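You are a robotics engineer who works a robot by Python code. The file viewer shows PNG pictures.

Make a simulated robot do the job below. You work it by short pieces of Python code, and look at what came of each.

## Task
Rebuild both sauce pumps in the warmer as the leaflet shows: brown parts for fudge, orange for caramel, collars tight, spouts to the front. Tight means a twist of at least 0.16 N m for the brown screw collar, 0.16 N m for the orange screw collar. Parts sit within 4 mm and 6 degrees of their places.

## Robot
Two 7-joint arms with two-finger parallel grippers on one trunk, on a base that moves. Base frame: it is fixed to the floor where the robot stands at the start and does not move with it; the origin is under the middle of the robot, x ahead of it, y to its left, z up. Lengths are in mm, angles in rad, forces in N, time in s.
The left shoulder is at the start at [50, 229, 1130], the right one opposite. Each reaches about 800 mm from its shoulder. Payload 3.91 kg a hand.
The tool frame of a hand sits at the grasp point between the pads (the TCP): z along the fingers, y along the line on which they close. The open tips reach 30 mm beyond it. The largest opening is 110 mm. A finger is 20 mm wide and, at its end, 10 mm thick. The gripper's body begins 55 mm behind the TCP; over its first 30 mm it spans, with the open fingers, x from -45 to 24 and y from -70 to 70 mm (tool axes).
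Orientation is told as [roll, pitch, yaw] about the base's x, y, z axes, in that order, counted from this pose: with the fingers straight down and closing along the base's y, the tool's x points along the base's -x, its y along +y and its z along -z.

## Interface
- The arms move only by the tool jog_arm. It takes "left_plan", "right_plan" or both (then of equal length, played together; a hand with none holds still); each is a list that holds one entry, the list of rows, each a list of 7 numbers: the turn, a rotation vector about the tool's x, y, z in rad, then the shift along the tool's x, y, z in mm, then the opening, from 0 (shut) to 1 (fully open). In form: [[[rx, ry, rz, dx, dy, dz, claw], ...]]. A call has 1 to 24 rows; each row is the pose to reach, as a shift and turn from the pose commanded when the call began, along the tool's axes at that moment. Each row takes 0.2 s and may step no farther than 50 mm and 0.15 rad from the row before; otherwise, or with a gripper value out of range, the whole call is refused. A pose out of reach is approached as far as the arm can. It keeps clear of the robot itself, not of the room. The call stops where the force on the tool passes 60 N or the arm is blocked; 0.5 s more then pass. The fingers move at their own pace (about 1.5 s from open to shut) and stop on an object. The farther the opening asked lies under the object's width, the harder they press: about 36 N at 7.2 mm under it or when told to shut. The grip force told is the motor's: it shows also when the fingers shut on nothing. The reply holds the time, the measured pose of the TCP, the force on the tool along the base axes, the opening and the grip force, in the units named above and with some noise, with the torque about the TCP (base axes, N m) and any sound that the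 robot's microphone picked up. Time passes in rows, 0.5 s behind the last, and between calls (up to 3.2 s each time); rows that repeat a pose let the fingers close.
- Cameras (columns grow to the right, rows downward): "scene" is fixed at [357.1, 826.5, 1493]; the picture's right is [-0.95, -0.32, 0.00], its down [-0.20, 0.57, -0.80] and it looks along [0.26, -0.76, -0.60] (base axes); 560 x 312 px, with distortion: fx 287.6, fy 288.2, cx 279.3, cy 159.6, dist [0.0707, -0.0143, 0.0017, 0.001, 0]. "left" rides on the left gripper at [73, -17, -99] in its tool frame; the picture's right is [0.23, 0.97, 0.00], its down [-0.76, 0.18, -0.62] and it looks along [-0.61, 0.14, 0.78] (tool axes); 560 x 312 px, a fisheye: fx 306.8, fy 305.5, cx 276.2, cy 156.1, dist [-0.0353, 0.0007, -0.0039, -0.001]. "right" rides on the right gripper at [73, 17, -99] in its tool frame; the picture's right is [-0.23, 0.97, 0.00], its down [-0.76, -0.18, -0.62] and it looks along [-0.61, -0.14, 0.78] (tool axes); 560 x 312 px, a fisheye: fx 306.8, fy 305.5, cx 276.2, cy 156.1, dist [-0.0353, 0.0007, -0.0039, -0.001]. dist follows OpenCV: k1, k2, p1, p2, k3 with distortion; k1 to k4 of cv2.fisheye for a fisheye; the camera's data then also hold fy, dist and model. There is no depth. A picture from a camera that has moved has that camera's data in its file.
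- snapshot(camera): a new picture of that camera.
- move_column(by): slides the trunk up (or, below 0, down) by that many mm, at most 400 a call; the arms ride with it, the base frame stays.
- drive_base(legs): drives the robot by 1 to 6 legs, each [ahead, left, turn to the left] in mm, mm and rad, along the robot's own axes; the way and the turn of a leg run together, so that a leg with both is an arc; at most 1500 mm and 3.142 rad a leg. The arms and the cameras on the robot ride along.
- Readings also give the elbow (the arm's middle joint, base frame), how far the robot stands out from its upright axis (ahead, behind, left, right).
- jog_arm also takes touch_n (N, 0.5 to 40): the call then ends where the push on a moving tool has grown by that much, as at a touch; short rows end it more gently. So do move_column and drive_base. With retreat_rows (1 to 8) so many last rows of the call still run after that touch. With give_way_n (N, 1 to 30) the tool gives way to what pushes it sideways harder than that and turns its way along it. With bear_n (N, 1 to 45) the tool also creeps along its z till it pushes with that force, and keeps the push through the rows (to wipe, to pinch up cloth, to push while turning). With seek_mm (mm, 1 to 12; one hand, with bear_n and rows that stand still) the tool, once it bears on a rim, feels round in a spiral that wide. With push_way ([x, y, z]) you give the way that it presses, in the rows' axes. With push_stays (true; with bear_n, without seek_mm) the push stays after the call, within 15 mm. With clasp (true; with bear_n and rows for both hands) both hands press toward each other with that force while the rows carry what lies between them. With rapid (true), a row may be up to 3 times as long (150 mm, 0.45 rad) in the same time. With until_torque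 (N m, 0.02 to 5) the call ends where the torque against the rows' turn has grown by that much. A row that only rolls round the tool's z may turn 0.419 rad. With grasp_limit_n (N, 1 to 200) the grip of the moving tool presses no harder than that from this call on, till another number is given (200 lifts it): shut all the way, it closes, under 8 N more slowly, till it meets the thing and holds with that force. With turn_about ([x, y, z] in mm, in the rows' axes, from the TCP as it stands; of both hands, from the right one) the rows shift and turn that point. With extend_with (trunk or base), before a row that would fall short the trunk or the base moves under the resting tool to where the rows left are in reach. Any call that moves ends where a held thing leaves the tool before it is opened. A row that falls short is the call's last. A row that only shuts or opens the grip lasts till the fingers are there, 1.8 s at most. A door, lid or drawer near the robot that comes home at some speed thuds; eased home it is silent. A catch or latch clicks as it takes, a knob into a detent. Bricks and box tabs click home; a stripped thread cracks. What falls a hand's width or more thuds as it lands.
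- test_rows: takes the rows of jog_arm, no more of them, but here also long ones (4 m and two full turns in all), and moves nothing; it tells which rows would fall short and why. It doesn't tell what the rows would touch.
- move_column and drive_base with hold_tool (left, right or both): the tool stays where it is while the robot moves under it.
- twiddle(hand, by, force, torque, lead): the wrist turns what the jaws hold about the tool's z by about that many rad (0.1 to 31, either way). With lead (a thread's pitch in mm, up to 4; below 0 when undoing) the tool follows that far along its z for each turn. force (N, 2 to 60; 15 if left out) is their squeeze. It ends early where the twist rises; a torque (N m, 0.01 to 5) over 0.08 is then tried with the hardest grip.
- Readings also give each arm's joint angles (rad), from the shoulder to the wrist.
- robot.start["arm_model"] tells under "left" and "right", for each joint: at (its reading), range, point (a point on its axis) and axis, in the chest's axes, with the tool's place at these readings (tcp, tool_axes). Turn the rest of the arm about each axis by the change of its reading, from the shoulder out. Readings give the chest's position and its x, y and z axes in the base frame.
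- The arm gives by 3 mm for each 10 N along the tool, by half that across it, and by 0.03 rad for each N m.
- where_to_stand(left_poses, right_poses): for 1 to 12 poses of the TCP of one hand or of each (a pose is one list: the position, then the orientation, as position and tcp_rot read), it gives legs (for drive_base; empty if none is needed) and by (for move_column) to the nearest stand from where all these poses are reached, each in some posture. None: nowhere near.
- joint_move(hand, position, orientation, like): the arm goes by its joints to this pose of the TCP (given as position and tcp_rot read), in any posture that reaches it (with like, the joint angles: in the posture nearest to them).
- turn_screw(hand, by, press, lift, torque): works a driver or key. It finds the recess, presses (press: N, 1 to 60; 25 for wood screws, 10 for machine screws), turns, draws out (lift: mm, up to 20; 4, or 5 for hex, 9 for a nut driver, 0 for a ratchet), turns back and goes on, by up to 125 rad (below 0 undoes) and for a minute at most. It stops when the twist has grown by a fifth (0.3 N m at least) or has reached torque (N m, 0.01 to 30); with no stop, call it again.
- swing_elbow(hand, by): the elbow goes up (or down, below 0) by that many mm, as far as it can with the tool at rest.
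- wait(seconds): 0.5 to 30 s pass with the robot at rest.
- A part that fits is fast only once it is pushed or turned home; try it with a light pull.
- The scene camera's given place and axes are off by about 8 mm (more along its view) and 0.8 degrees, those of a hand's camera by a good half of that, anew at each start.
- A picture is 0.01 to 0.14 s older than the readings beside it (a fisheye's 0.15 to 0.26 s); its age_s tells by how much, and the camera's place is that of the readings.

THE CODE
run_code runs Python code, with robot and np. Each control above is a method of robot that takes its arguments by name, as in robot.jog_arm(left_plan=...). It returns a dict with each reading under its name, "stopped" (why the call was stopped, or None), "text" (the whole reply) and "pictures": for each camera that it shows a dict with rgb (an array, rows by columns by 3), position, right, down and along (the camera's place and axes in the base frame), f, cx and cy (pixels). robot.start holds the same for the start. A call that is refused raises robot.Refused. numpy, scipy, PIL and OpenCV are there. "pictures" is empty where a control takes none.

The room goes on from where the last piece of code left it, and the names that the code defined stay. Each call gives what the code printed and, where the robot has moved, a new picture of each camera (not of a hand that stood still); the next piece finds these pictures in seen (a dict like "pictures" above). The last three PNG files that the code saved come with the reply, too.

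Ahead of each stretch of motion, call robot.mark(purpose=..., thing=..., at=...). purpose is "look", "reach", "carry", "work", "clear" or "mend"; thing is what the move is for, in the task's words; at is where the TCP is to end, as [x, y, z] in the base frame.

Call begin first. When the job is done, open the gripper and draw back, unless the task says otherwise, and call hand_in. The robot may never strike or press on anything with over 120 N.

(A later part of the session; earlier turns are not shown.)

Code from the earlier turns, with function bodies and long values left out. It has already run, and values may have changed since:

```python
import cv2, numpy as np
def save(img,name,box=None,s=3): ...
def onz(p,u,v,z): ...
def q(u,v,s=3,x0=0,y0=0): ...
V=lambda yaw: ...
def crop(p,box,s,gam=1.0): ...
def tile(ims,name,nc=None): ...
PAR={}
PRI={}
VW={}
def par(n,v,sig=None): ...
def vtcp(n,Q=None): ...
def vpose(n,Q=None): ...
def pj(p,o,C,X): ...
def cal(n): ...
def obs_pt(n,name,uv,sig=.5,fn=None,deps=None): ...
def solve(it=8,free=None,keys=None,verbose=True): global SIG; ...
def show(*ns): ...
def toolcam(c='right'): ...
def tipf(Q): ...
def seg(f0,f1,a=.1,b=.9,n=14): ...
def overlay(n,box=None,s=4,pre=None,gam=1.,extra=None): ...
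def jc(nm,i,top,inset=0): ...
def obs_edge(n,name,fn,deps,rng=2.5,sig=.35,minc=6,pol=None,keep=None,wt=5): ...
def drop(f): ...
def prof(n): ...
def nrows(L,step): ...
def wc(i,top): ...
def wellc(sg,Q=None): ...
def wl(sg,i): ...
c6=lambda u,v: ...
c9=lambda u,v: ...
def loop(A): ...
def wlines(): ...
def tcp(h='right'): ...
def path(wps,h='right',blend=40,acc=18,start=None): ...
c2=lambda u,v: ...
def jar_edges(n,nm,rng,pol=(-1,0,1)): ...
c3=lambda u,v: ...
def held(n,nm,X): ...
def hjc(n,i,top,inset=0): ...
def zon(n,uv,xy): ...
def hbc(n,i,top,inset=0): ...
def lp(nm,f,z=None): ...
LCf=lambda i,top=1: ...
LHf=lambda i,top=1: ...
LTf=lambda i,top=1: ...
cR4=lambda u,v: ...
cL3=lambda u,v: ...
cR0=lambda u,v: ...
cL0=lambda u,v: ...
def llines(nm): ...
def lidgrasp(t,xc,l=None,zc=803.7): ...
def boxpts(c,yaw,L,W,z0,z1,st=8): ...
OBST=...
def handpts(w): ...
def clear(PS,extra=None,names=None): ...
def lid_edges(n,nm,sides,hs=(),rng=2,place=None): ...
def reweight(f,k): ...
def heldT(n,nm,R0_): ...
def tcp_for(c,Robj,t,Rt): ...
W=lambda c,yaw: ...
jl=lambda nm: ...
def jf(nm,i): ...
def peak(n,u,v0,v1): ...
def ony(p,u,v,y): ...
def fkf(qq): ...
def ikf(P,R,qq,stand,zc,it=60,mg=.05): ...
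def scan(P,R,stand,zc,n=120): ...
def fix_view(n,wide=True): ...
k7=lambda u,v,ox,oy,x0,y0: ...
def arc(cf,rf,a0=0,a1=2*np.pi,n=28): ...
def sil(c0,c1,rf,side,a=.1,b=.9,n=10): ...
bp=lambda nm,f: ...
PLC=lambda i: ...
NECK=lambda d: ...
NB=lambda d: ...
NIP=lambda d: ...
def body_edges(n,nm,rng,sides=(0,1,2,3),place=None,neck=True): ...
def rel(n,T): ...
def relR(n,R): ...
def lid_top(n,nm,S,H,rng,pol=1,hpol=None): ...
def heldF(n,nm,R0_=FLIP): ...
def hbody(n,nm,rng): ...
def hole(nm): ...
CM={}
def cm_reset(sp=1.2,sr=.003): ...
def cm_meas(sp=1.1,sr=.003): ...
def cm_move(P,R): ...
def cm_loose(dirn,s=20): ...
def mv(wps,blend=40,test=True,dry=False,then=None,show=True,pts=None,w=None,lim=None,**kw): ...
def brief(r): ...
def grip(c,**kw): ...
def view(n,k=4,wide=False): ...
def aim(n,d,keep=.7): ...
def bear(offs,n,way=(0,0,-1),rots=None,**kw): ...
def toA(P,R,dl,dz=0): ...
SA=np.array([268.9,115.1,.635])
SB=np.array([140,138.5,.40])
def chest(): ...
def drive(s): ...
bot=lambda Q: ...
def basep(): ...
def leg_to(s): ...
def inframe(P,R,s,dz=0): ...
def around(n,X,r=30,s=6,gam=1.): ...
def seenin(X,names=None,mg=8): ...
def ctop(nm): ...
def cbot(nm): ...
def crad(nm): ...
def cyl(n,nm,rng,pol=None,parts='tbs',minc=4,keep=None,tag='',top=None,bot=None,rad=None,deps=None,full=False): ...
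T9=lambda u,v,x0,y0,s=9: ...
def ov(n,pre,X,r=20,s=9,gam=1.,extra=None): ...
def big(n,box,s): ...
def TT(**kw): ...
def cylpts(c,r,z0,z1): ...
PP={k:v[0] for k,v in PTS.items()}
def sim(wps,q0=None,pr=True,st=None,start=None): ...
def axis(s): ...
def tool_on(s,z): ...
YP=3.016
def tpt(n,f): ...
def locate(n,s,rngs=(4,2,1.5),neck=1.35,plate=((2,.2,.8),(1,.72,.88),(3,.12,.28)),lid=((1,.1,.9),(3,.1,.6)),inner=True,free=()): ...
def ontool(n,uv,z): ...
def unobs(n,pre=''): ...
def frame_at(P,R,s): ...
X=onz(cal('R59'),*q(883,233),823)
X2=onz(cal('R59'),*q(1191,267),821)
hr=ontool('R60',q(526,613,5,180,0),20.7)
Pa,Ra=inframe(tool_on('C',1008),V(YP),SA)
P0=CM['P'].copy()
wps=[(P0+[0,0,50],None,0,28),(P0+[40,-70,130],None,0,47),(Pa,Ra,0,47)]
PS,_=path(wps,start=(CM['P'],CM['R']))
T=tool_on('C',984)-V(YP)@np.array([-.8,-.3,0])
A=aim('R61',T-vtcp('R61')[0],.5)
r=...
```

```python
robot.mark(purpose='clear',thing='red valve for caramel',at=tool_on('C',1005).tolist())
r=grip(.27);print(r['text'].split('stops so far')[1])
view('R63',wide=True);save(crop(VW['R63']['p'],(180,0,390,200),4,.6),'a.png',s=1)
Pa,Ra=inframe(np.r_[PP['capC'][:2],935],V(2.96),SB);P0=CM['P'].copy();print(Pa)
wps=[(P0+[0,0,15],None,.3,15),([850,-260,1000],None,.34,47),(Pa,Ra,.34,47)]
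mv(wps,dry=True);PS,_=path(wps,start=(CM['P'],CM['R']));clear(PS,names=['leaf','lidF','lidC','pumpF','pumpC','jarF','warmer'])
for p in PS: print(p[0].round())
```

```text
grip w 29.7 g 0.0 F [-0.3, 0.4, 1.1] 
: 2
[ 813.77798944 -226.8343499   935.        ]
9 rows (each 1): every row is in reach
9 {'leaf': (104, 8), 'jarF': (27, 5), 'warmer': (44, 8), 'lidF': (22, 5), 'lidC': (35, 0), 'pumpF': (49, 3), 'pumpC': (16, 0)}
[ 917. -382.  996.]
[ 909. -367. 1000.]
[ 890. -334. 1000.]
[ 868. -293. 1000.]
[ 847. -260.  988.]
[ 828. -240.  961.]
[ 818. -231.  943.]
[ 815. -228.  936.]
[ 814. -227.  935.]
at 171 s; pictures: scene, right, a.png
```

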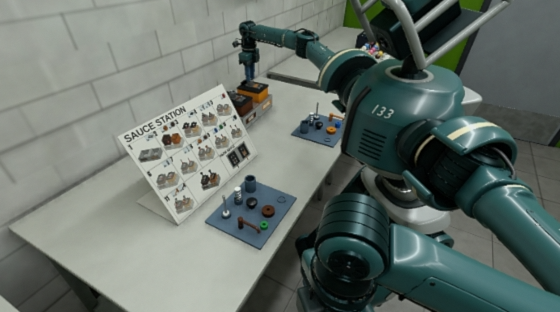

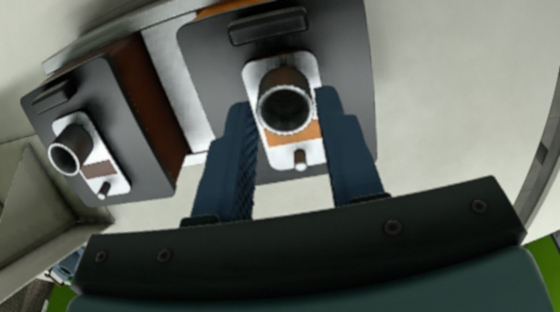

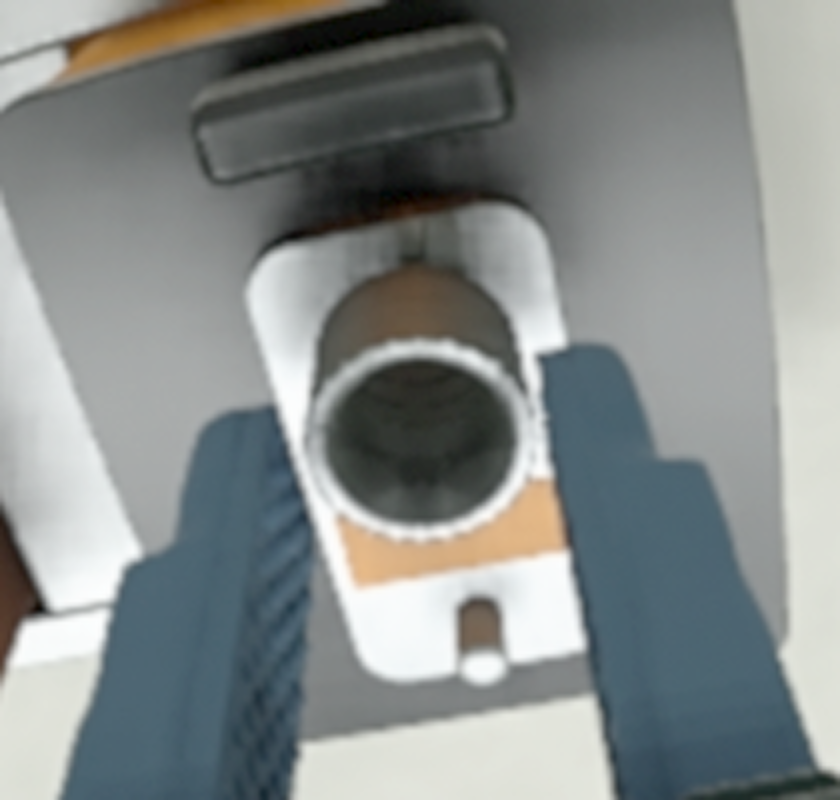

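```python
robot.mark(purpose='reach',thing='spring for caramel',at=[592,-317.4,884])
Pa,Ra=inframe(np.r_[PP['capC'][:2],932],V(2.96),SB)
wps=[(P0+[0,0,15],None,.3,15),([835,-265,1000],None,.34,47),(Pa,Ra,.34,47)]
r=mv(wps,lim=12)
if not r['stopped']:
    drive(SB);view('R64');save(crop(VW['R64']['p'],(0,0,560,312),3,1.),'a.png',s=1)
```

```text
t=173.0 p=[812.3, -225.5, 930.8] rot=[-0.001, 0.002, -3.088] F=[-0.2, -0.6, 0.3] M=[0.0, 0.01, -0.01] w=36.5 g=0.0
   q=[0.867, 2.009, -1.251, 1.796, -1.36, 1.19, 0.374] el=[549.5, -322.9, 1227.3]
   rows 9 off [-1.4  0.8 -1.4] [-0.    -0.002  0.002]
t=174.7 p=[590.8, -316.9, 930.8] rot=[0.0, 0.004, 2.962] F=[0.0, -0.4, -0.5] M=[-0.02, -0.04, 0.01] w=36.5 g=0.1
   q=[0.869, 2.009, -1.251, 1.796, -1.358, 1.19, 0.374] el=[310.5, -352.8, 1230.1]
   base [143.7, 140.7, 0.401] (array([ 139.5,  137.9, 1149.6]), 0.40041422386608877)
at 175 s; pictures: scene, right, left, a.png
```

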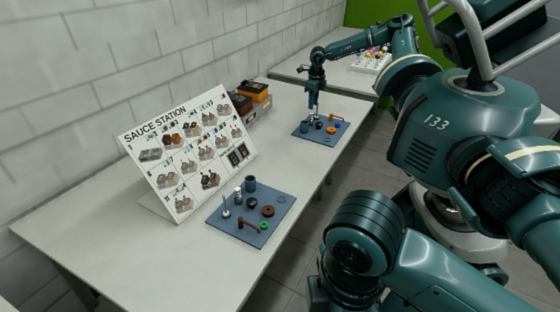

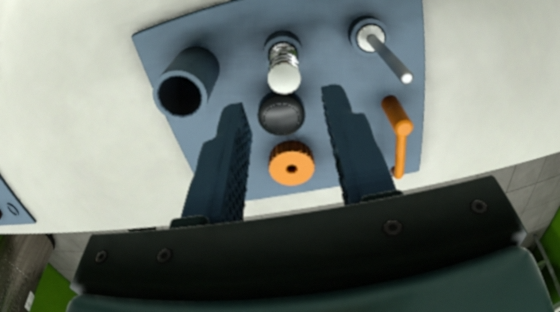

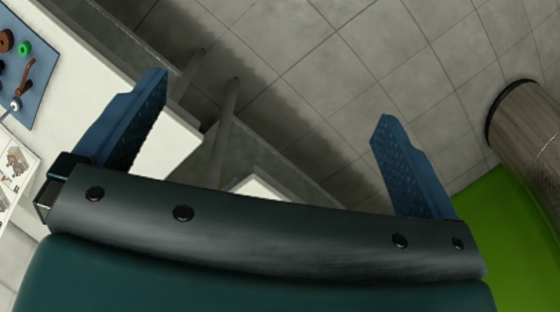

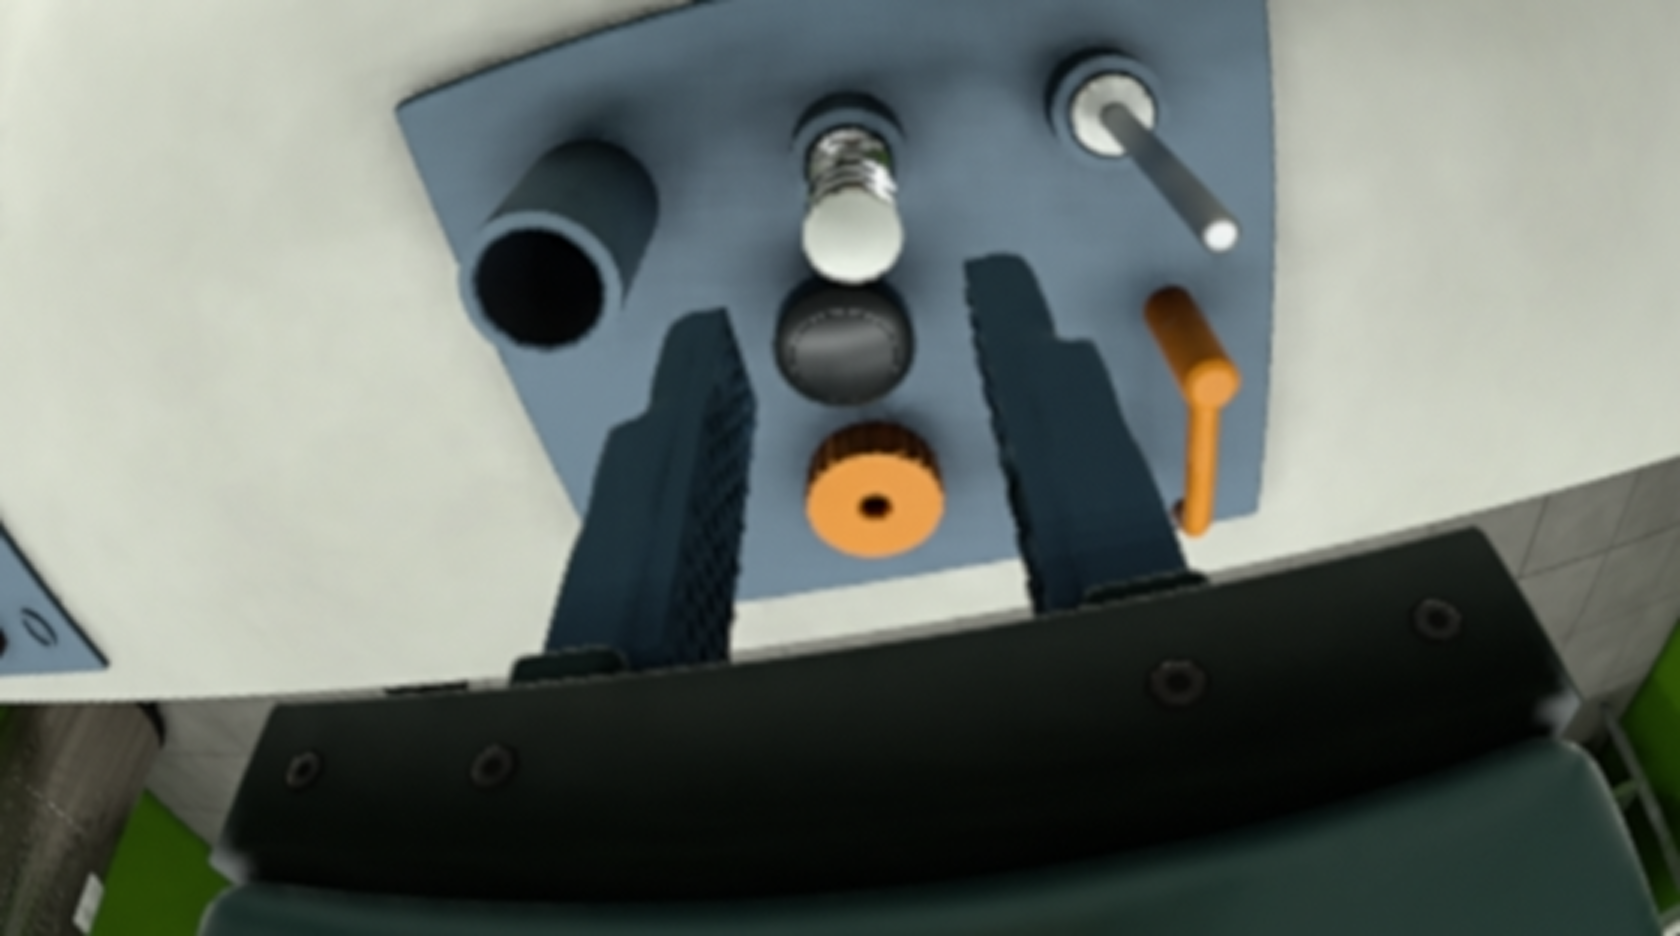

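```python
par('sC',[*PP['capC'],10,2],[3,3,3,2,.1]);par('sF',[*PP['capF'],10,2],[3,3,3,2,.1])
for rng in (3,1.5):
    for n in ['R43','R44','R46','R47','R0','R64']: cyl(n,'sC',rng,-1,'t',minc=8)
    for n in ['R35','R36','R42','L3']: cyl(n,'sF',rng,-1,'t',minc=8)
    solve(free=['sC','sF'],verbose=False)
print(PAR['sC'].round(2),PAR['sF'].round(2))
par('t1',PAR['sC'],[3,3,.3,.1,.1])
for rng in (3,1.5): cyl('R64','t1',rng,-1,'t',minc=8);solve(free=['t1'],verbose=False)
print(PAR['t1'].round(2))
tile([ov(n,'sC',PAR['sC'][:3],30,5) for n in ['R43','R46','R47','R0','R64']]+[ov(n,'sF',PAR['sF'][:3],30,5) for n in ['R35','R36','R42','L3']]+[around('R15',PAR['sC'][:3]-[0,0,30],30,5)],'a.png',5)
```

```text
[ 592.13 -317.47  864.62    9.75    2.  ] [693.26 244.13 864.52   9.53   2.  ]
[ 591.27 -317.06  864.6     9.71    2.  ]
at 175 s; pictures: a.png
```

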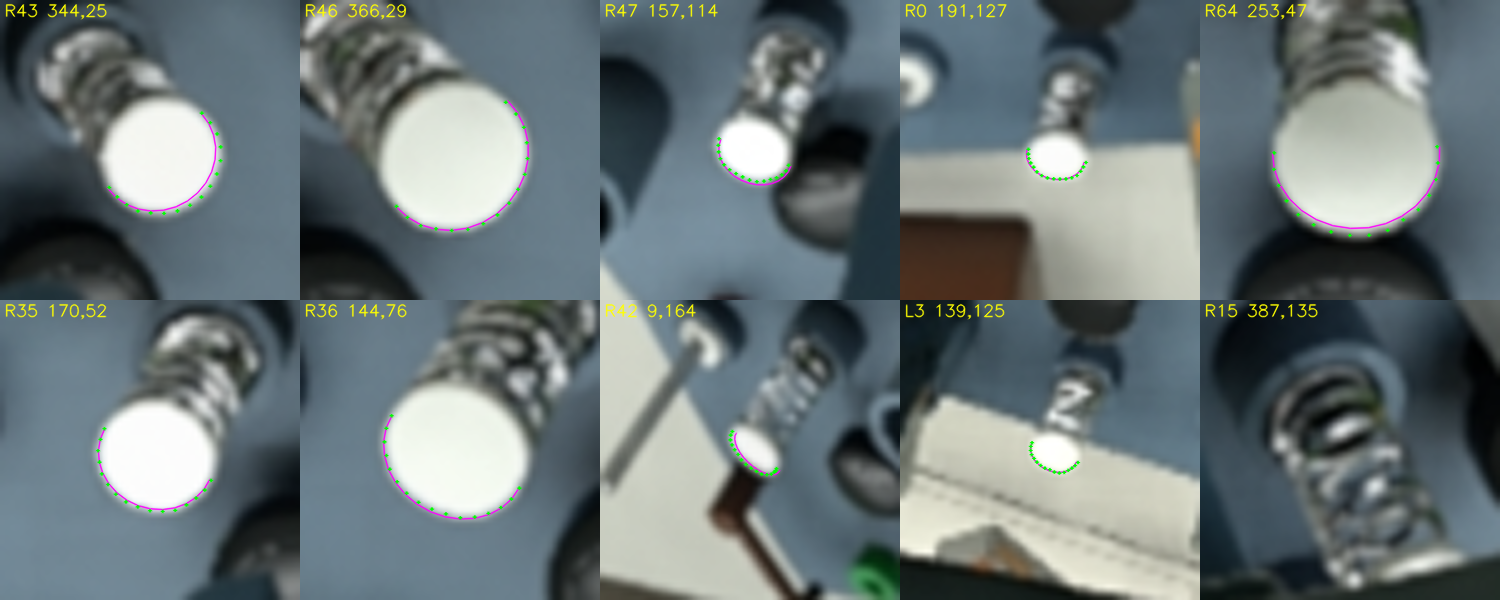

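```python
T=np.array([*PAR['t1'][:2],884.5]);A=aim('R64',T-vtcp('R64')[0],.3);print(A)
mv([(A+[0,0,20],V(2.96),.32,20),(A,None,.3,12)],blend=10,then=0.)
view('R65');save(crop(VW['R65']['p'],(180,0,390,180),5,.8),'a.png',s=1)
```

```text
[ 591.54342703 -317.37012691  884.78008309]
t=177.2 p=[591.4, -316.5, 883.6] rot=[0.0, 0.0, 2.959] F=[-0.5, 0.4, -0.1] M=[-0.03, 0.05, 0.02] w=17.5 g=36.4
   q=[0.829, 1.944, -1.342, 1.766, -1.393, 1.063, 0.387] el=[328.7, -352.5, 1218.9]
   rows 6 off [-0.5  0.6 -0.6] [-0.    -0.001  0.   ]
at 177 s; pictures: scene, right, a.png
```

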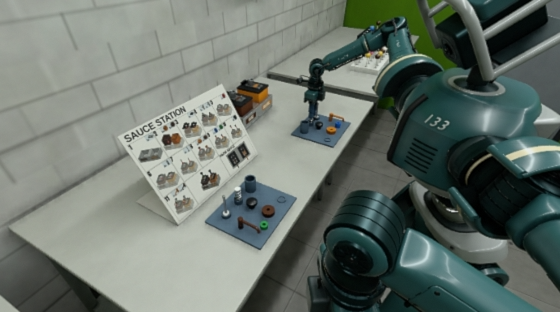

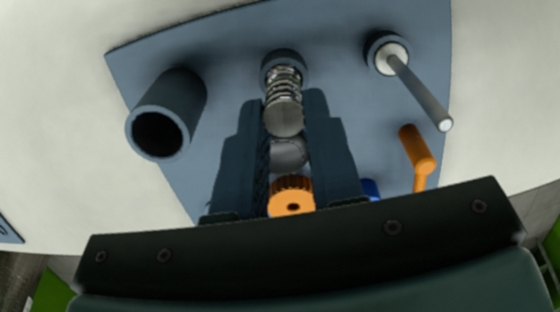

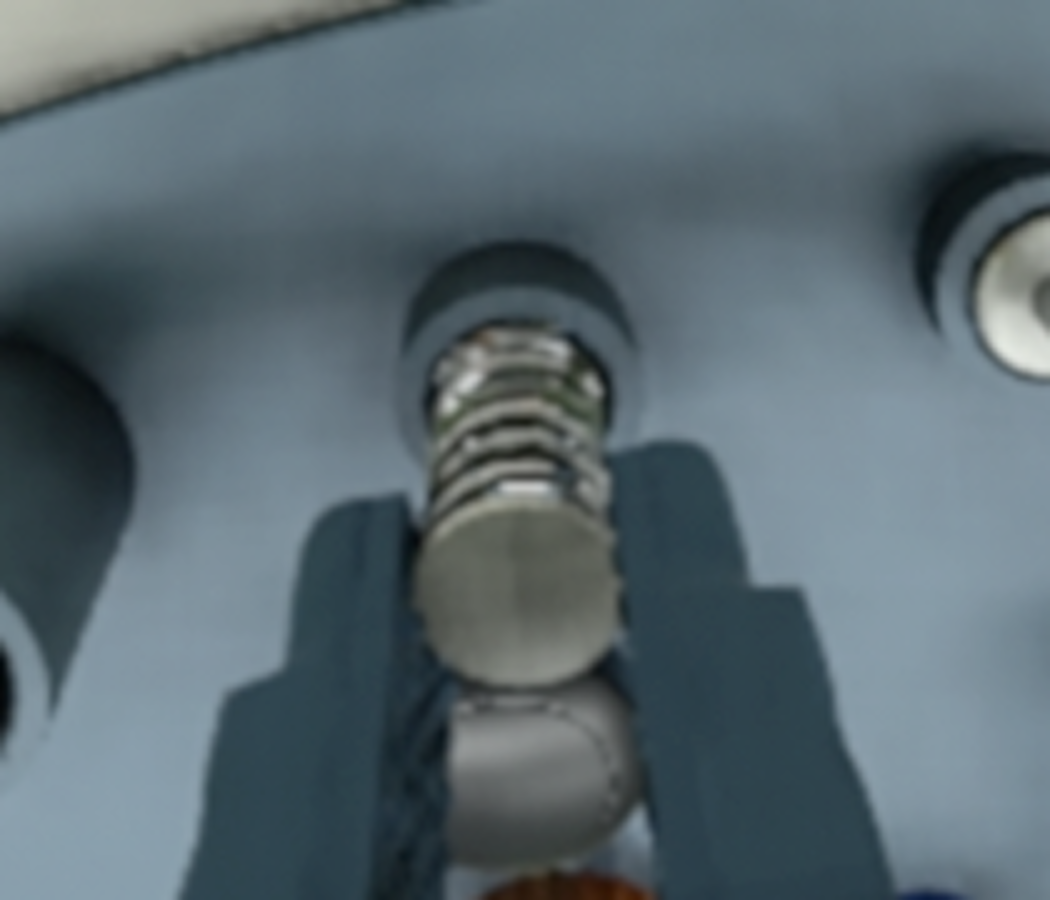

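```python
robot.mark(purpose='carry',thing='spring for caramel',at=tool_on('C',985).tolist())
Pa,Ra=inframe(tool_on('C',1048),V(YP),SA);P0=CM['P'].copy()
wps=[(P0+[0,0,14],None,0,10),(P0+[0,0,55],None,0,28),(P0+[35,-45,125],None,0,47),(Pa,Ra,0,47)]
SPR=np.array([[x,y,z] for x in(-10,10) for y in(-10,10) for z in range(20,86,8)],float)
PS,_=path(wps,blend=25,start=(CM['P'],CM['R']));clear(PS,SPR,names=['tubeC','plungerC','knobC','spoutC'])
r=mv(wps,blend=25);view('R66')
if not r['stopped'] and r['right_gripper_width']>15:
    drive(SA);view('R67',wide=True);tile([crop(VW[n]['p'],(200,0,380,180),5,1.) for n in ('R66','R67')],'a.png',2)
```

```text
11 {'tubeC': (39, 0), 'plungerC': (35, 4), 'knobC': (18, 0), 'spoutC': (81, 2)}
t=179.9 p=[652.6, -495.8, 1047.9] rot=[0.0, -0.004, 2.779] F=[-0.7, 0.0, -0.8] M=[-0.04, 0.01, 0.0] w=17.5 g=36.1
   q=[0.782, 1.532, -0.218, 0.667, -2.049, 1.888, -0.202] el=[421.5, -329.5, 1155.3]
   rows 11 off [-0.1  0.9  0.1] [ 0.001  0.003 -0.001]
t=181.6 p=[915.1, -385.8, 1047.0] rot=[-0.001, 0.0, 3.012] F=[0.3, -0.1, 0.1] M=[0.02, 0.03, 0.03] w=17.5 g=36.3
   q=[0.757, 1.543, -0.222, 0.67, -2.018, 1.876, -0.195] el=[647.4, -279.5, 1153.7]
   base [271.0, 113.4, 0.631] (array([ 270.1,  114.7, 1150.7]), 0.6305607958513074)
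at 182 s; pictures: scene, right, left, a.png
```

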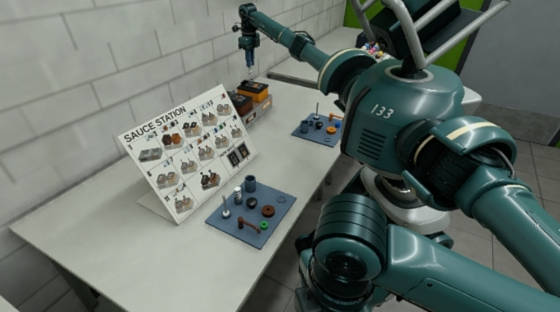

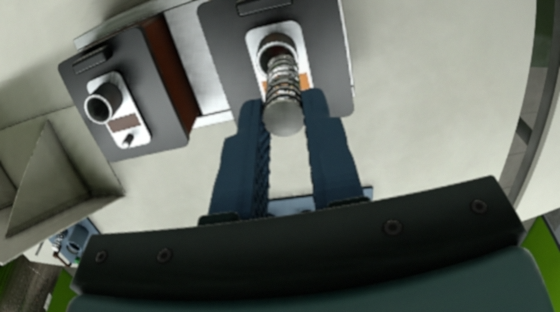

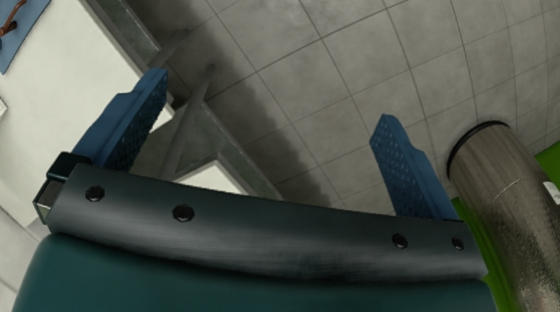

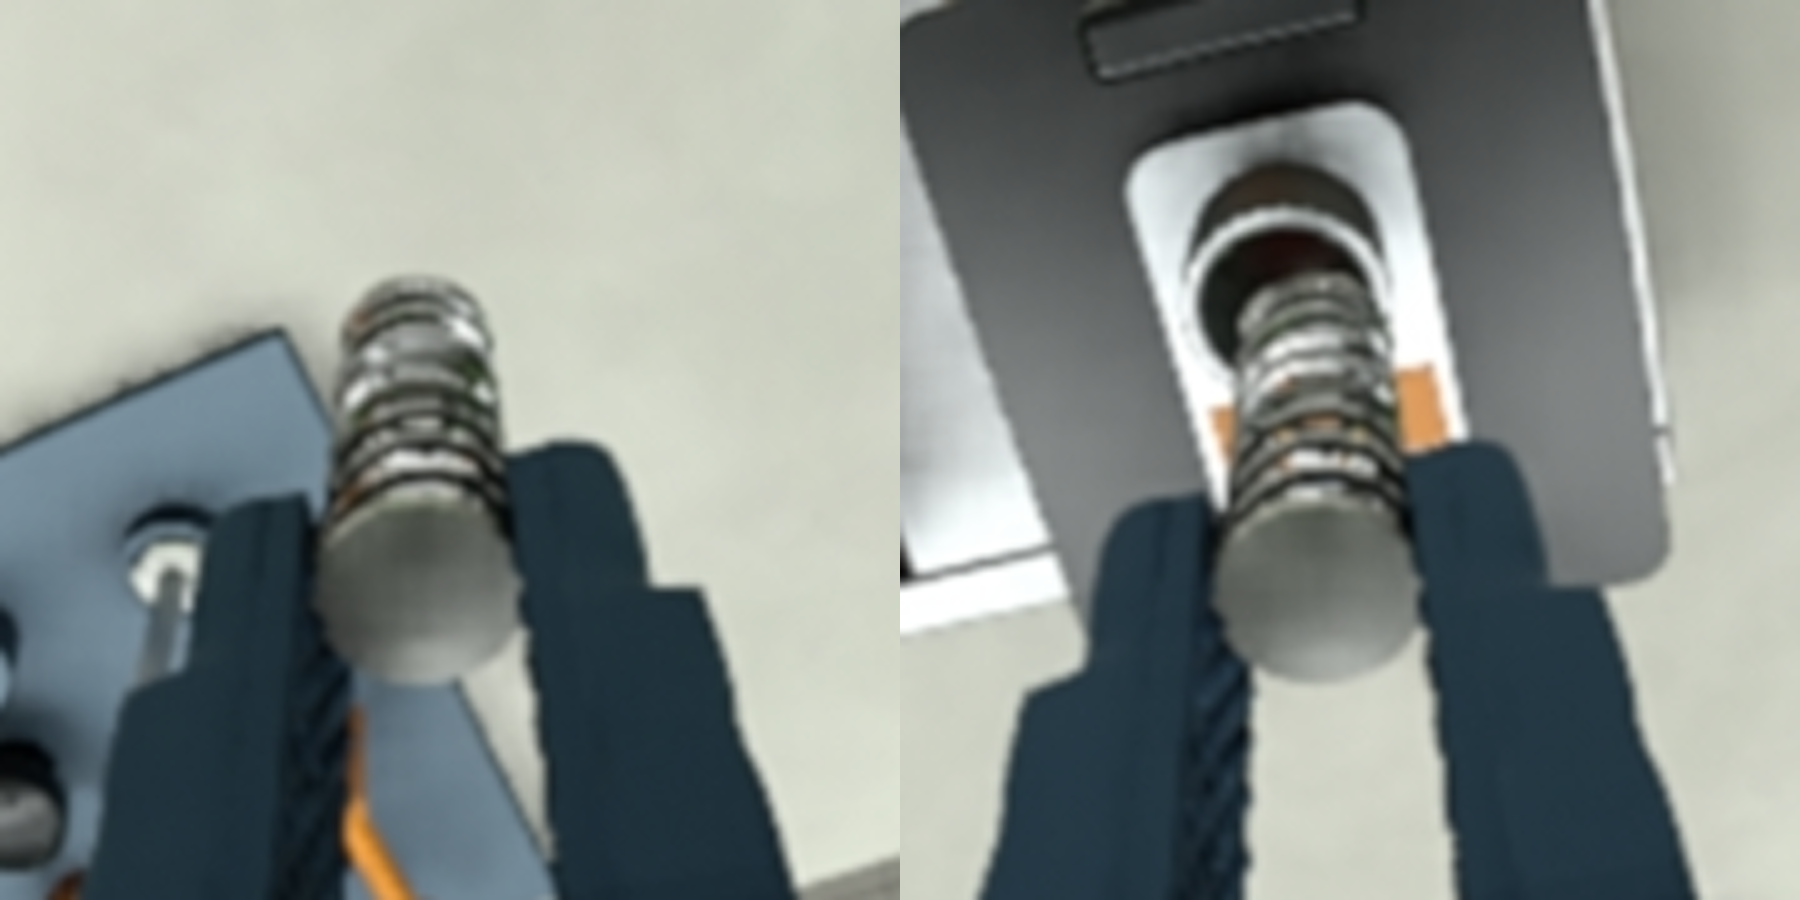

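```python
print(ontool('R66',q(415,277,5,200,0),80.5),ontool('R66',q(339,342,5,200,0),80.5),ontool('R66',q(493,342,5,200,0),80.5),ontool('R66',q(418,596,5,200,0),19.3))
def heldfit(n,nm,z,r,pol,a=1.3,sig=(2,2,.3,.3),rngs=(3,1.5),side='near',minc=4):
    par(nm,[0,0,z,r],sig)
    for rng in rngs:
        obs_edge(n,nm,arc(tpt(n,lambda Q:Q[nm][:3]),lambda Q:Q[nm][3],*((-a,a) if side=='near' else (np.pi-a,np.pi+a)),16),[nm],rng,pol=pol,minc=minc,wt=8);solve(free=[nm],verbose=False)
    print(nm,PAR[nm].round(2));return PAR[nm]
hs=heldfit('R66','hsb',80.5,9.4,1,1.45,(2,2,.5,.5));ht=heldfit('R67','hst',19.3,9.6,None,1.2,side='far')
locate('R67','C',neck=1.3,lid=((1,.1,.5),(3,.1,.55)))
tile([overlay(n,(200,0,380,180),5) for n in ('R66','R67')],'a.png',2);print(tcp()[0],CM['P'])
```

```text
[10.69266232  1.98006791 80.5       ] [ 4.2010365  -9.08123001 80.5       ] [ 0.09719879  9.59693851 80.5       ] [ 2.19537451 -0.46111555 19.3       ]
hsb [-0.76 -0.17 80.46  9.7 ]
hst [-0.05  0.13 19.31  9.5 ]
R67 view shift [-0.765  0.257  0.921 -0.     0.001  0.001] true tcp [ 914.35 -386.26 1048.03]
[ 914.79126827 -386.38519    1046.719453  ] [ 915.07181355 -387.02020755 1046.63619899]
at 182 s; pictures: a.png
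```

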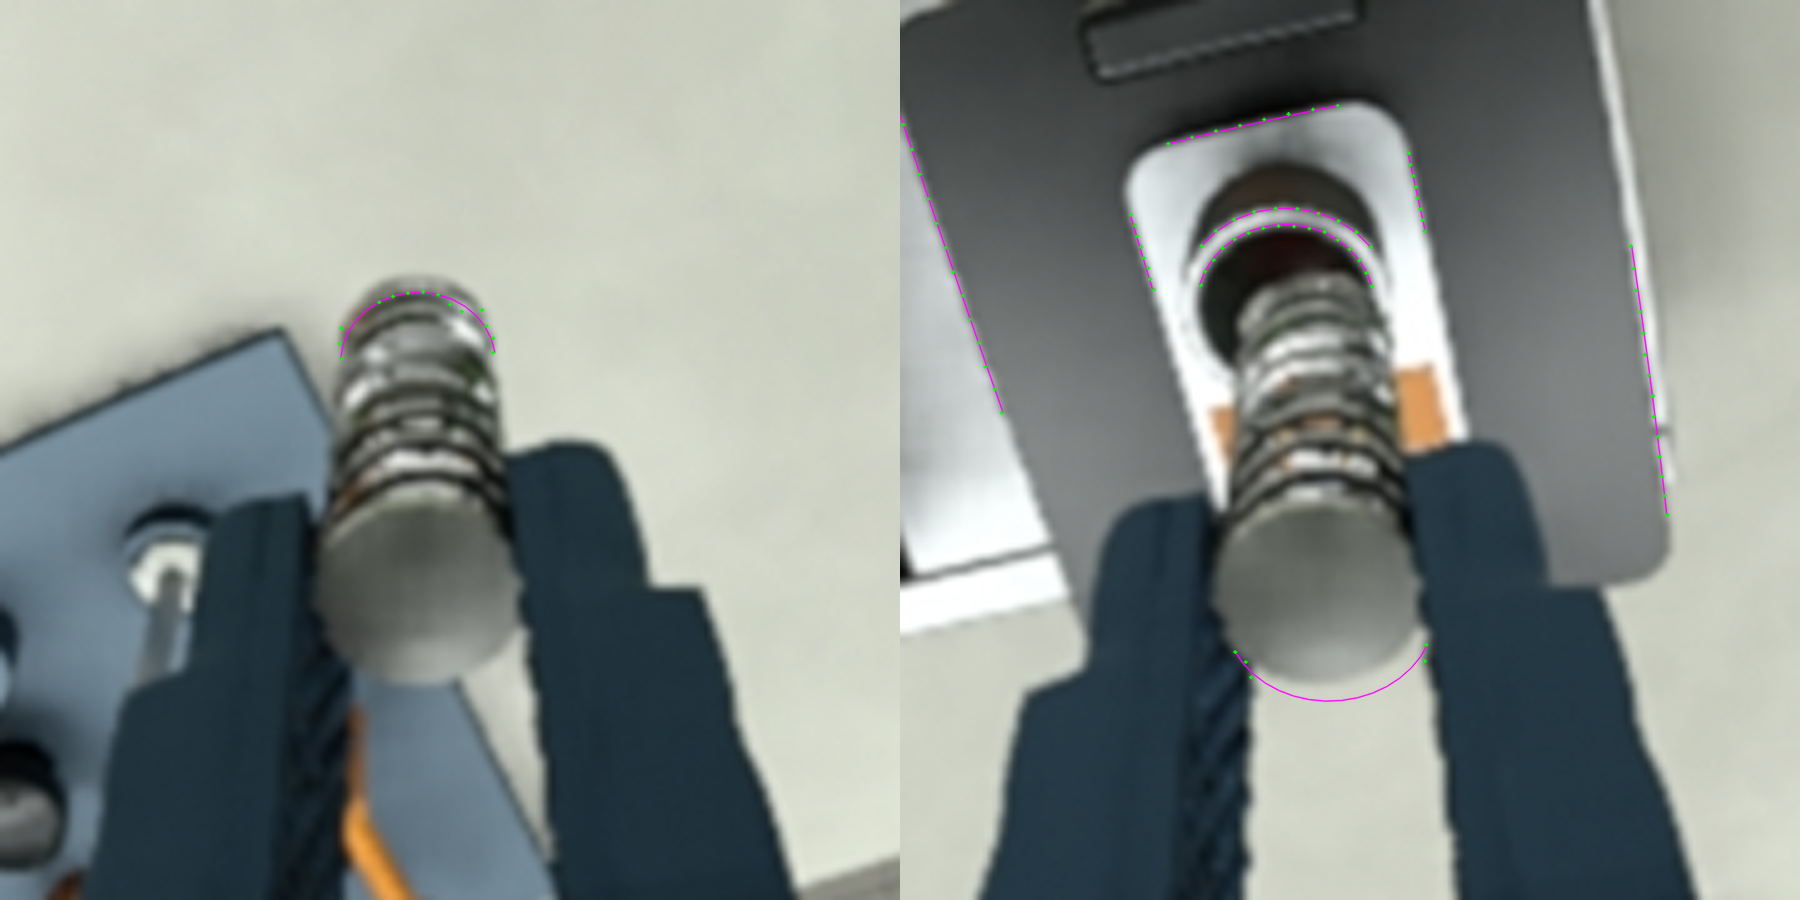

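```python
unobs('R66');unobs('R67','hs')
T=tool_on('C',984.5)-V(YP)@np.array([1.4,0,0]);A=aim('R67',T-vtcp('R67')[0],.5);print(T,A)
r=mv([([A[0],A[1],1037],V(YP),0,6),([A[0],A[1],1022],None,0,6),(A,None,0,12)],blend=3,touch_n=4)
view('R68',wide=True);save(crop(VW['R68']['p'],(180,0,390,200),4,.8),'b.png',s=1)
```

```text
[ 914.58139754 -382.31133602  984.5       ] [ 914.94208041 -382.69232861  983.80438284]
t=185.2 p=[912.8, -382.8, 985.7] rot=[-0.002, 0.002, 3.012] F=[0.1, -0.1, -0.1] M=[-0.02, 0.01, 0.01] w=17.5 g=36.0
   q=[0.616, 1.696, -0.766, 0.784, -1.395, 1.539, -0.11] el=[626.8, -291.3, 1180.3]
   rows 9 off [-1.9  0.2  0.9] [ 0.001 -0.002 -0.004]
at 185 s; pictures: scene, right, b.png
```

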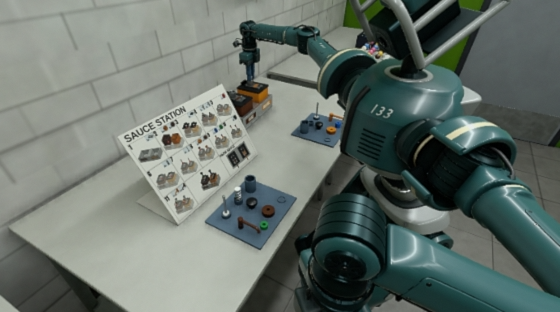

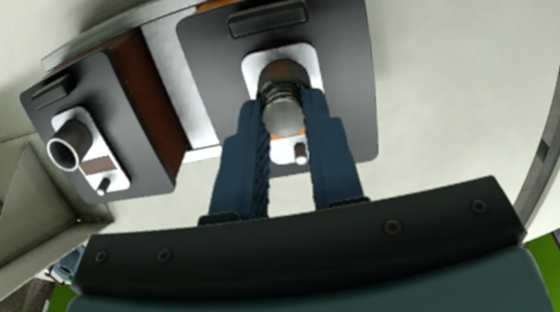

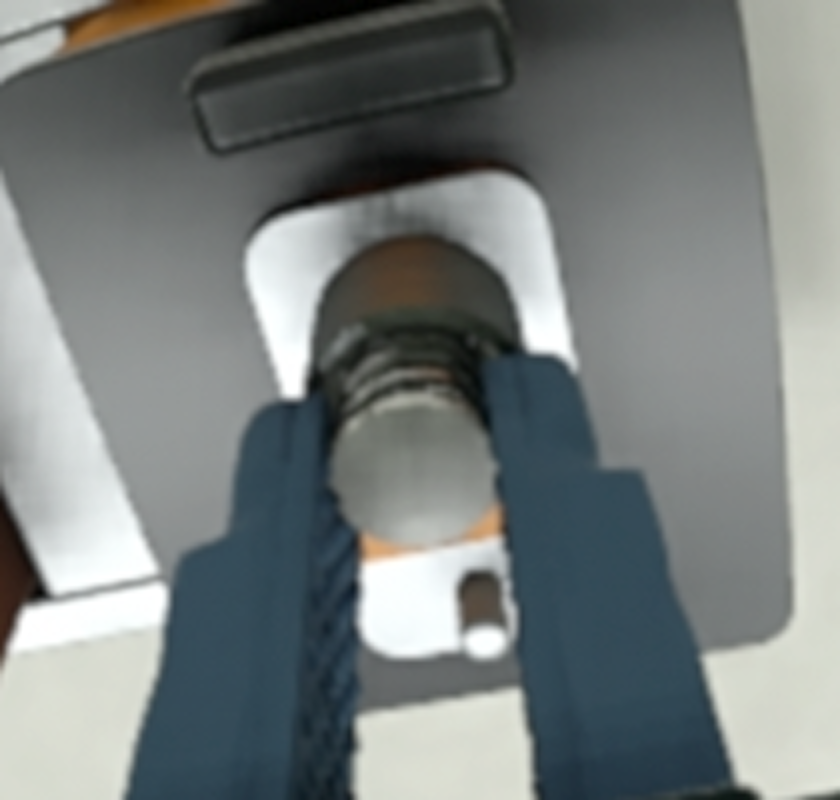

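```python
robot.mark(purpose='clear',thing='spring for caramel',at=tool_on('C',1005).tolist())
r=grip(.27);print(r['text'].split('stops so far')[1])
view('R69',wide=True);save(crop(VW['R69']['p'],(180,0,390,200),4,.7),'a.png',s=1)
OBST.pop('springC')
P0=CM['P'].copy();HS=np.r_[PAR['sF'][:2],925]
wps=[(P0+[0,0,15],None,.3,15),([810,-290,995],None,.32,47),([735,-110,950],None,.32,47),([690,60,935],None,.32,47),(HS+[-5,-30,3],None,.32,47),(HS,V(3.1),.32,30)]
mv(wps,dry=True);PS,_=path(wps,start=(CM['P'],CM['R']));clear(PS,names=['leaf','lidF','lidC','pumpF','pumpC','tubeF','springF','plungerF']);o=sim(wps)
```

```text
grip w 29.6 g 0.1 F [-0.9, -0.4, -0.1] 
: 2
20 rows (each 1): every row is in reach
20 {'leaf': (44, 10), 'lidF': (48, 3), 'lidC': (37, 0), 'pumpF': (82, 3), 'tubeF': (40, 16), 'springF': (31, 18), 'plungerF': (32, 19), 'pumpC': (16, 0)}
[ 914. -382.  995.] [ 0.62  1.69 -0.7   0.77 -1.44  1.58 -0.11] 0.0 [ 627. -291. 1179.]
[ 902. -372.  999.] [ 0.62  1.79 -0.85  0.92 -1.3   1.51 -0.05] 0.0 [ 610. -300. 1201.]
[ 875. -348.  998.] [ 0.67  1.93 -1.02  1.18 -1.18  1.4   0.06] 0.0 [ 580. -309. 1231.]
[ 842. -318.  996.] [ 0.71  2.06 -1.1   1.44 -1.15  1.31  0.18] 0.0 [ 549. -314. 1256.]
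[ 812. -286.  993.] [ 0.72  2.15 -1.14  1.66 -1.15  1.24  0.29] 0.1 [ 527. -315. 1272.]
[ 792. -248.  984.] [ 0.71  2.19 -1.13  1.83 -1.18  1.18  0.43] 0.0 [ 519. -313. 1281.]
[ 776. -207.  974.] [ 0.69  2.2  -1.1   1.97 -1.22  1.13  0.58] 0.0 [ 520. -311. 1285.]
[ 759. -167.  964.] [ 0.65  2.18 -1.05  2.1  -1.28  1.1   0.75] 0.0 [ 528. -308. 1286.]
[ 742. -127.  955.] [ 0.61  2.14 -0.98  2.21 -1.35  1.08  0.93] 0.1 [ 543. -305. 1282.]
[729. -85. 948.] [ 0.55  2.05 -0.87  2.3  -1.42  1.11  1.13] 0.1 [ 566. -302. 1268.]
[717. -42. 944.] [ 0.48  1.91 -0.72  2.35 -1.5   1.21  1.33] 0.2 [ 597. -297. 1238.]
[706.   1. 940.] [ 0.41  1.68 -0.54  2.38 -1.6   1.41  1.52] 0.0 [ 634. -287. 1178.]
[695.  44. 937.] [ 0.43  1.32 -0.44  2.38 -1.73  1.73  1.66] 0.0 [ 664. -251. 1081.]
[690.  88. 934.] [ 0.57  1.06 -0.54  2.33 -1.83  1.93  1.74] 0.0 [ 684. -195. 1024.]
[689. 133. 932.] [ 0.74  0.92 -0.72  2.25 -1.87  1.96  1.82] 0.0 [ 704. -147. 1014.]
[689. 178. 930.] [ 0.89  0.8  -0.88  2.14 -1.89  1.94  1.87] 0.1 [ 719. -103. 1017.]
[689. 214. 928.] [ 0.94  0.68 -0.92  2.04 -1.93  1.95  1.88] 0.0 [ 723.  -65. 1012.]
[692. 235. 926.] [ 0.97  0.62 -0.95  1.97 -1.95  1.95  1.82] 0.0 [ 724.  -45. 1012.]
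[693. 242. 925.] [ 0.98  0.6  -0.96  1.94 -1.96  1.94  1.79] 0.1 [ 724.  -38. 1013.]
[693. 244. 925.] [ 0.98  0.6  -0.97  1.94 -1.96  1.94  1.79] 0.0 [ 724.  -37. 1013.]
at 186 s; pictures: scene, right, a.png
```

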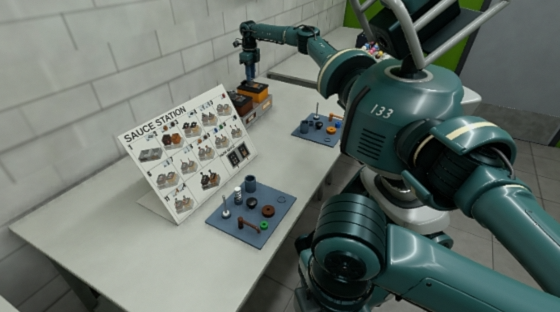

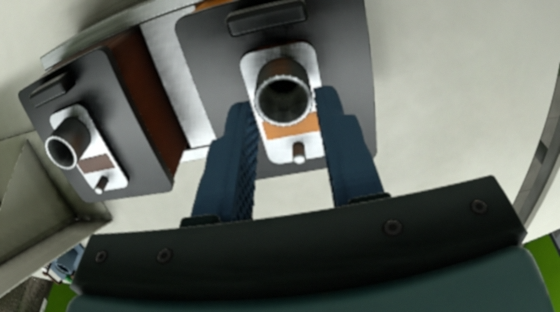

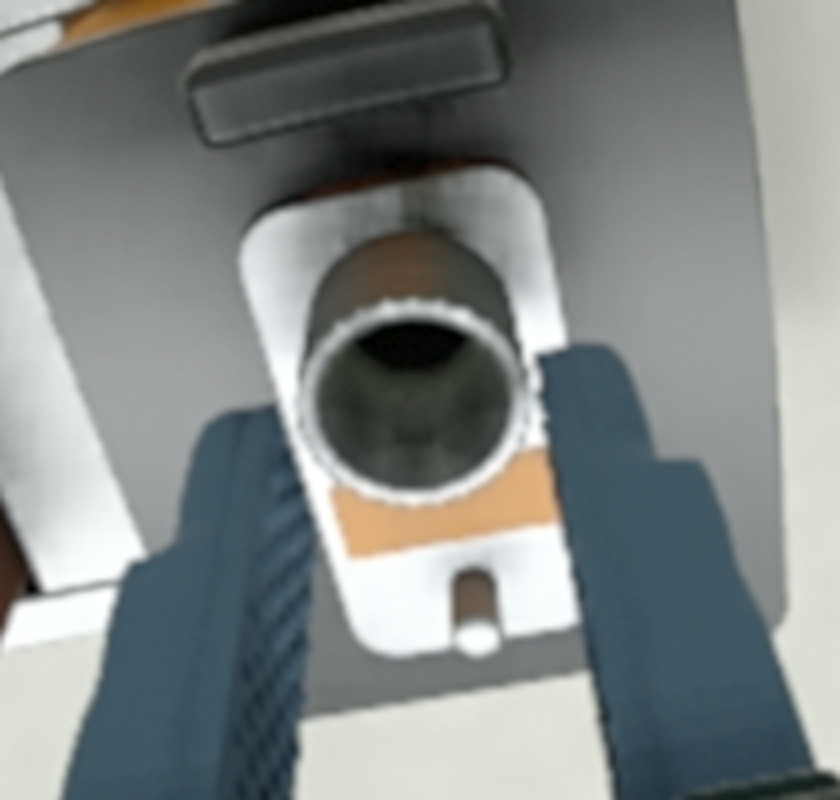

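```python
for rng in (4,2,1.5):
    body_edges('R69','pC',rng,sides=(2,));lid_top('R69','lC',[(1,.3,.9),(3,.1,.55)],[],rng);solve(free=['v_R69'],verbose=False)
print(vtcp('R69')[0],tcp()[0])
def depth_at(n,s,uv,r):
    zs=np.arange(950,880,-.25);d=[np.linalg.norm((onz(cal(n),*uv,z)-axis(s))[:2]) for z in zs];k=int(np.argmin(d));return zs[k+int(np.argmin(np.abs(np.array(d[k:])-r)))]
print('cap top z',depth_at('R69','C',q(412,372,4,180,0),9.6))
robot.mark(purpose='reach',thing='spring for fudge',at=[693.3,244.1,884.5])
r=mv(wps,lim=12)
view('R70');save(crop(VW['R70']['p'],(0,0,560,312),3,1.),'a.png',s=1)
```

```text
[ 912.62722734 -382.21201681  983.36679534] [ 912.77677742 -382.64476038  984.52496461]
cap top z 920.75
t=190.4 p=[691.8, 243.8, 927.4] rot=[0.004, -0.002, 3.101] F=[0.2, 0.8, -1.1] M=[0.0, -0.01, -0.05] w=35.4 g=0.0
   q=[1.171, 0.674, -1.196, 1.937, -1.819, 1.787, 1.852] el=[742.9, -44.7, 1056.3]
   rows 20 off [-1.5  0.2  2.3] [-0.003  0.003 -0.   ]
at 190 s; pictures: scene, right, a.png
```

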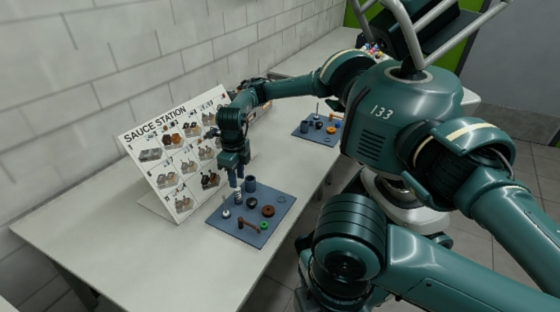

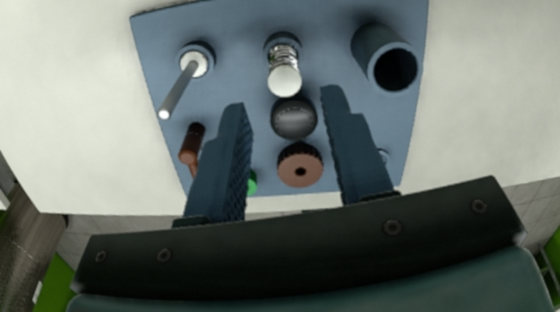

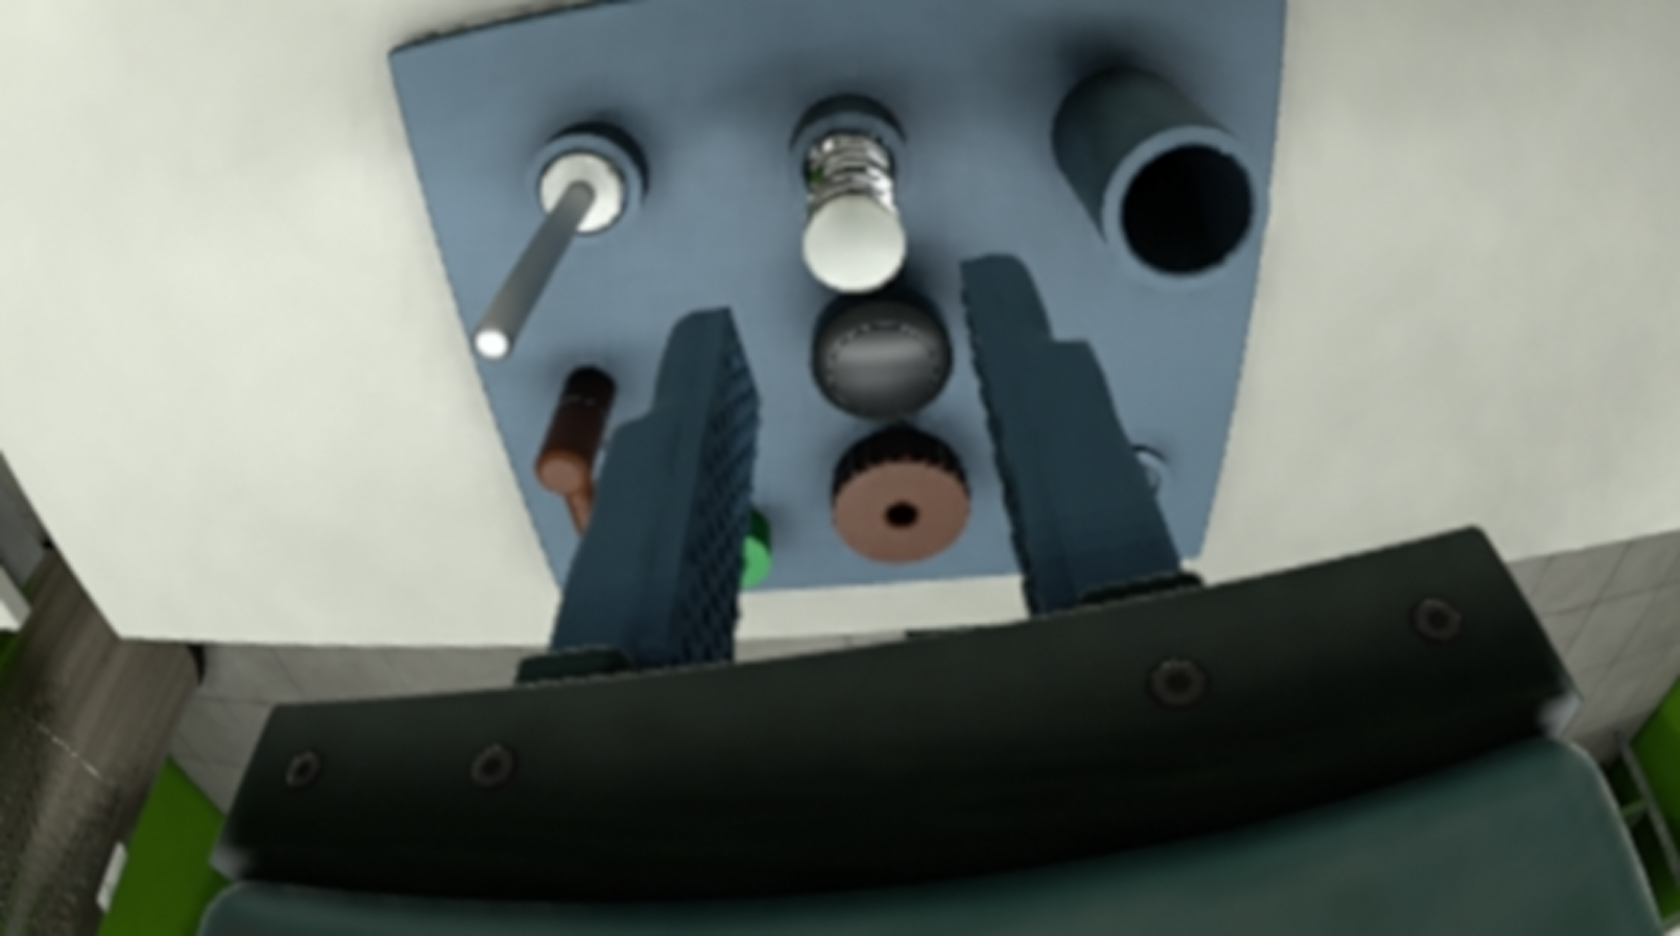

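```python
par('t2',PAR['sF'],[3,3,.3,.1,.1]);PAR['t2'][3]=9.7;PRI['t2'][0][3]=9.7
for rng in (3,1.5): cyl('R70','t2',rng,-1,'t',minc=8);solve(free=['t2'],verbose=False)
print(PAR['t2'].round(2),onz(cal('R70'),*q(854,243),864.6))
T=np.array([*PAR['t2'][:2],884.5]);A=aim('R70',T-vtcp('R70')[0],.3);print(A)
mv([(A+[0,0,20],V(3.1),.32,20),(A,None,.3,12)],blend=10,then=0.)
view('R71');save(crop(VW['R71']['p'],(180,0,390,180),5,.8),'a.png',s=1)
```

```text
[691.5  243.64 864.52   9.69   2.  ] [692.27207271 243.42438084 864.6       ]
[691.85810589 243.58201721 884.03907804]
t=192.3 p=[692.2, 243.6, 886.6] rot=[0.004, 0.0, 3.099] F=[0.5, 0.1, 0.8] M=[0.01, -0.01, 0.02] w=17.1 g=36.0
   q=[1.1, 0.681, -1.243, 1.92, -1.904, 1.71, 1.831] el=[736.3, -51.6, 1039.4]
   rows 6 off [-0.2 -0.   2.2] [-0.003  0.001 -0.002]
at 192 s; pictures: scene, right, a.png
```

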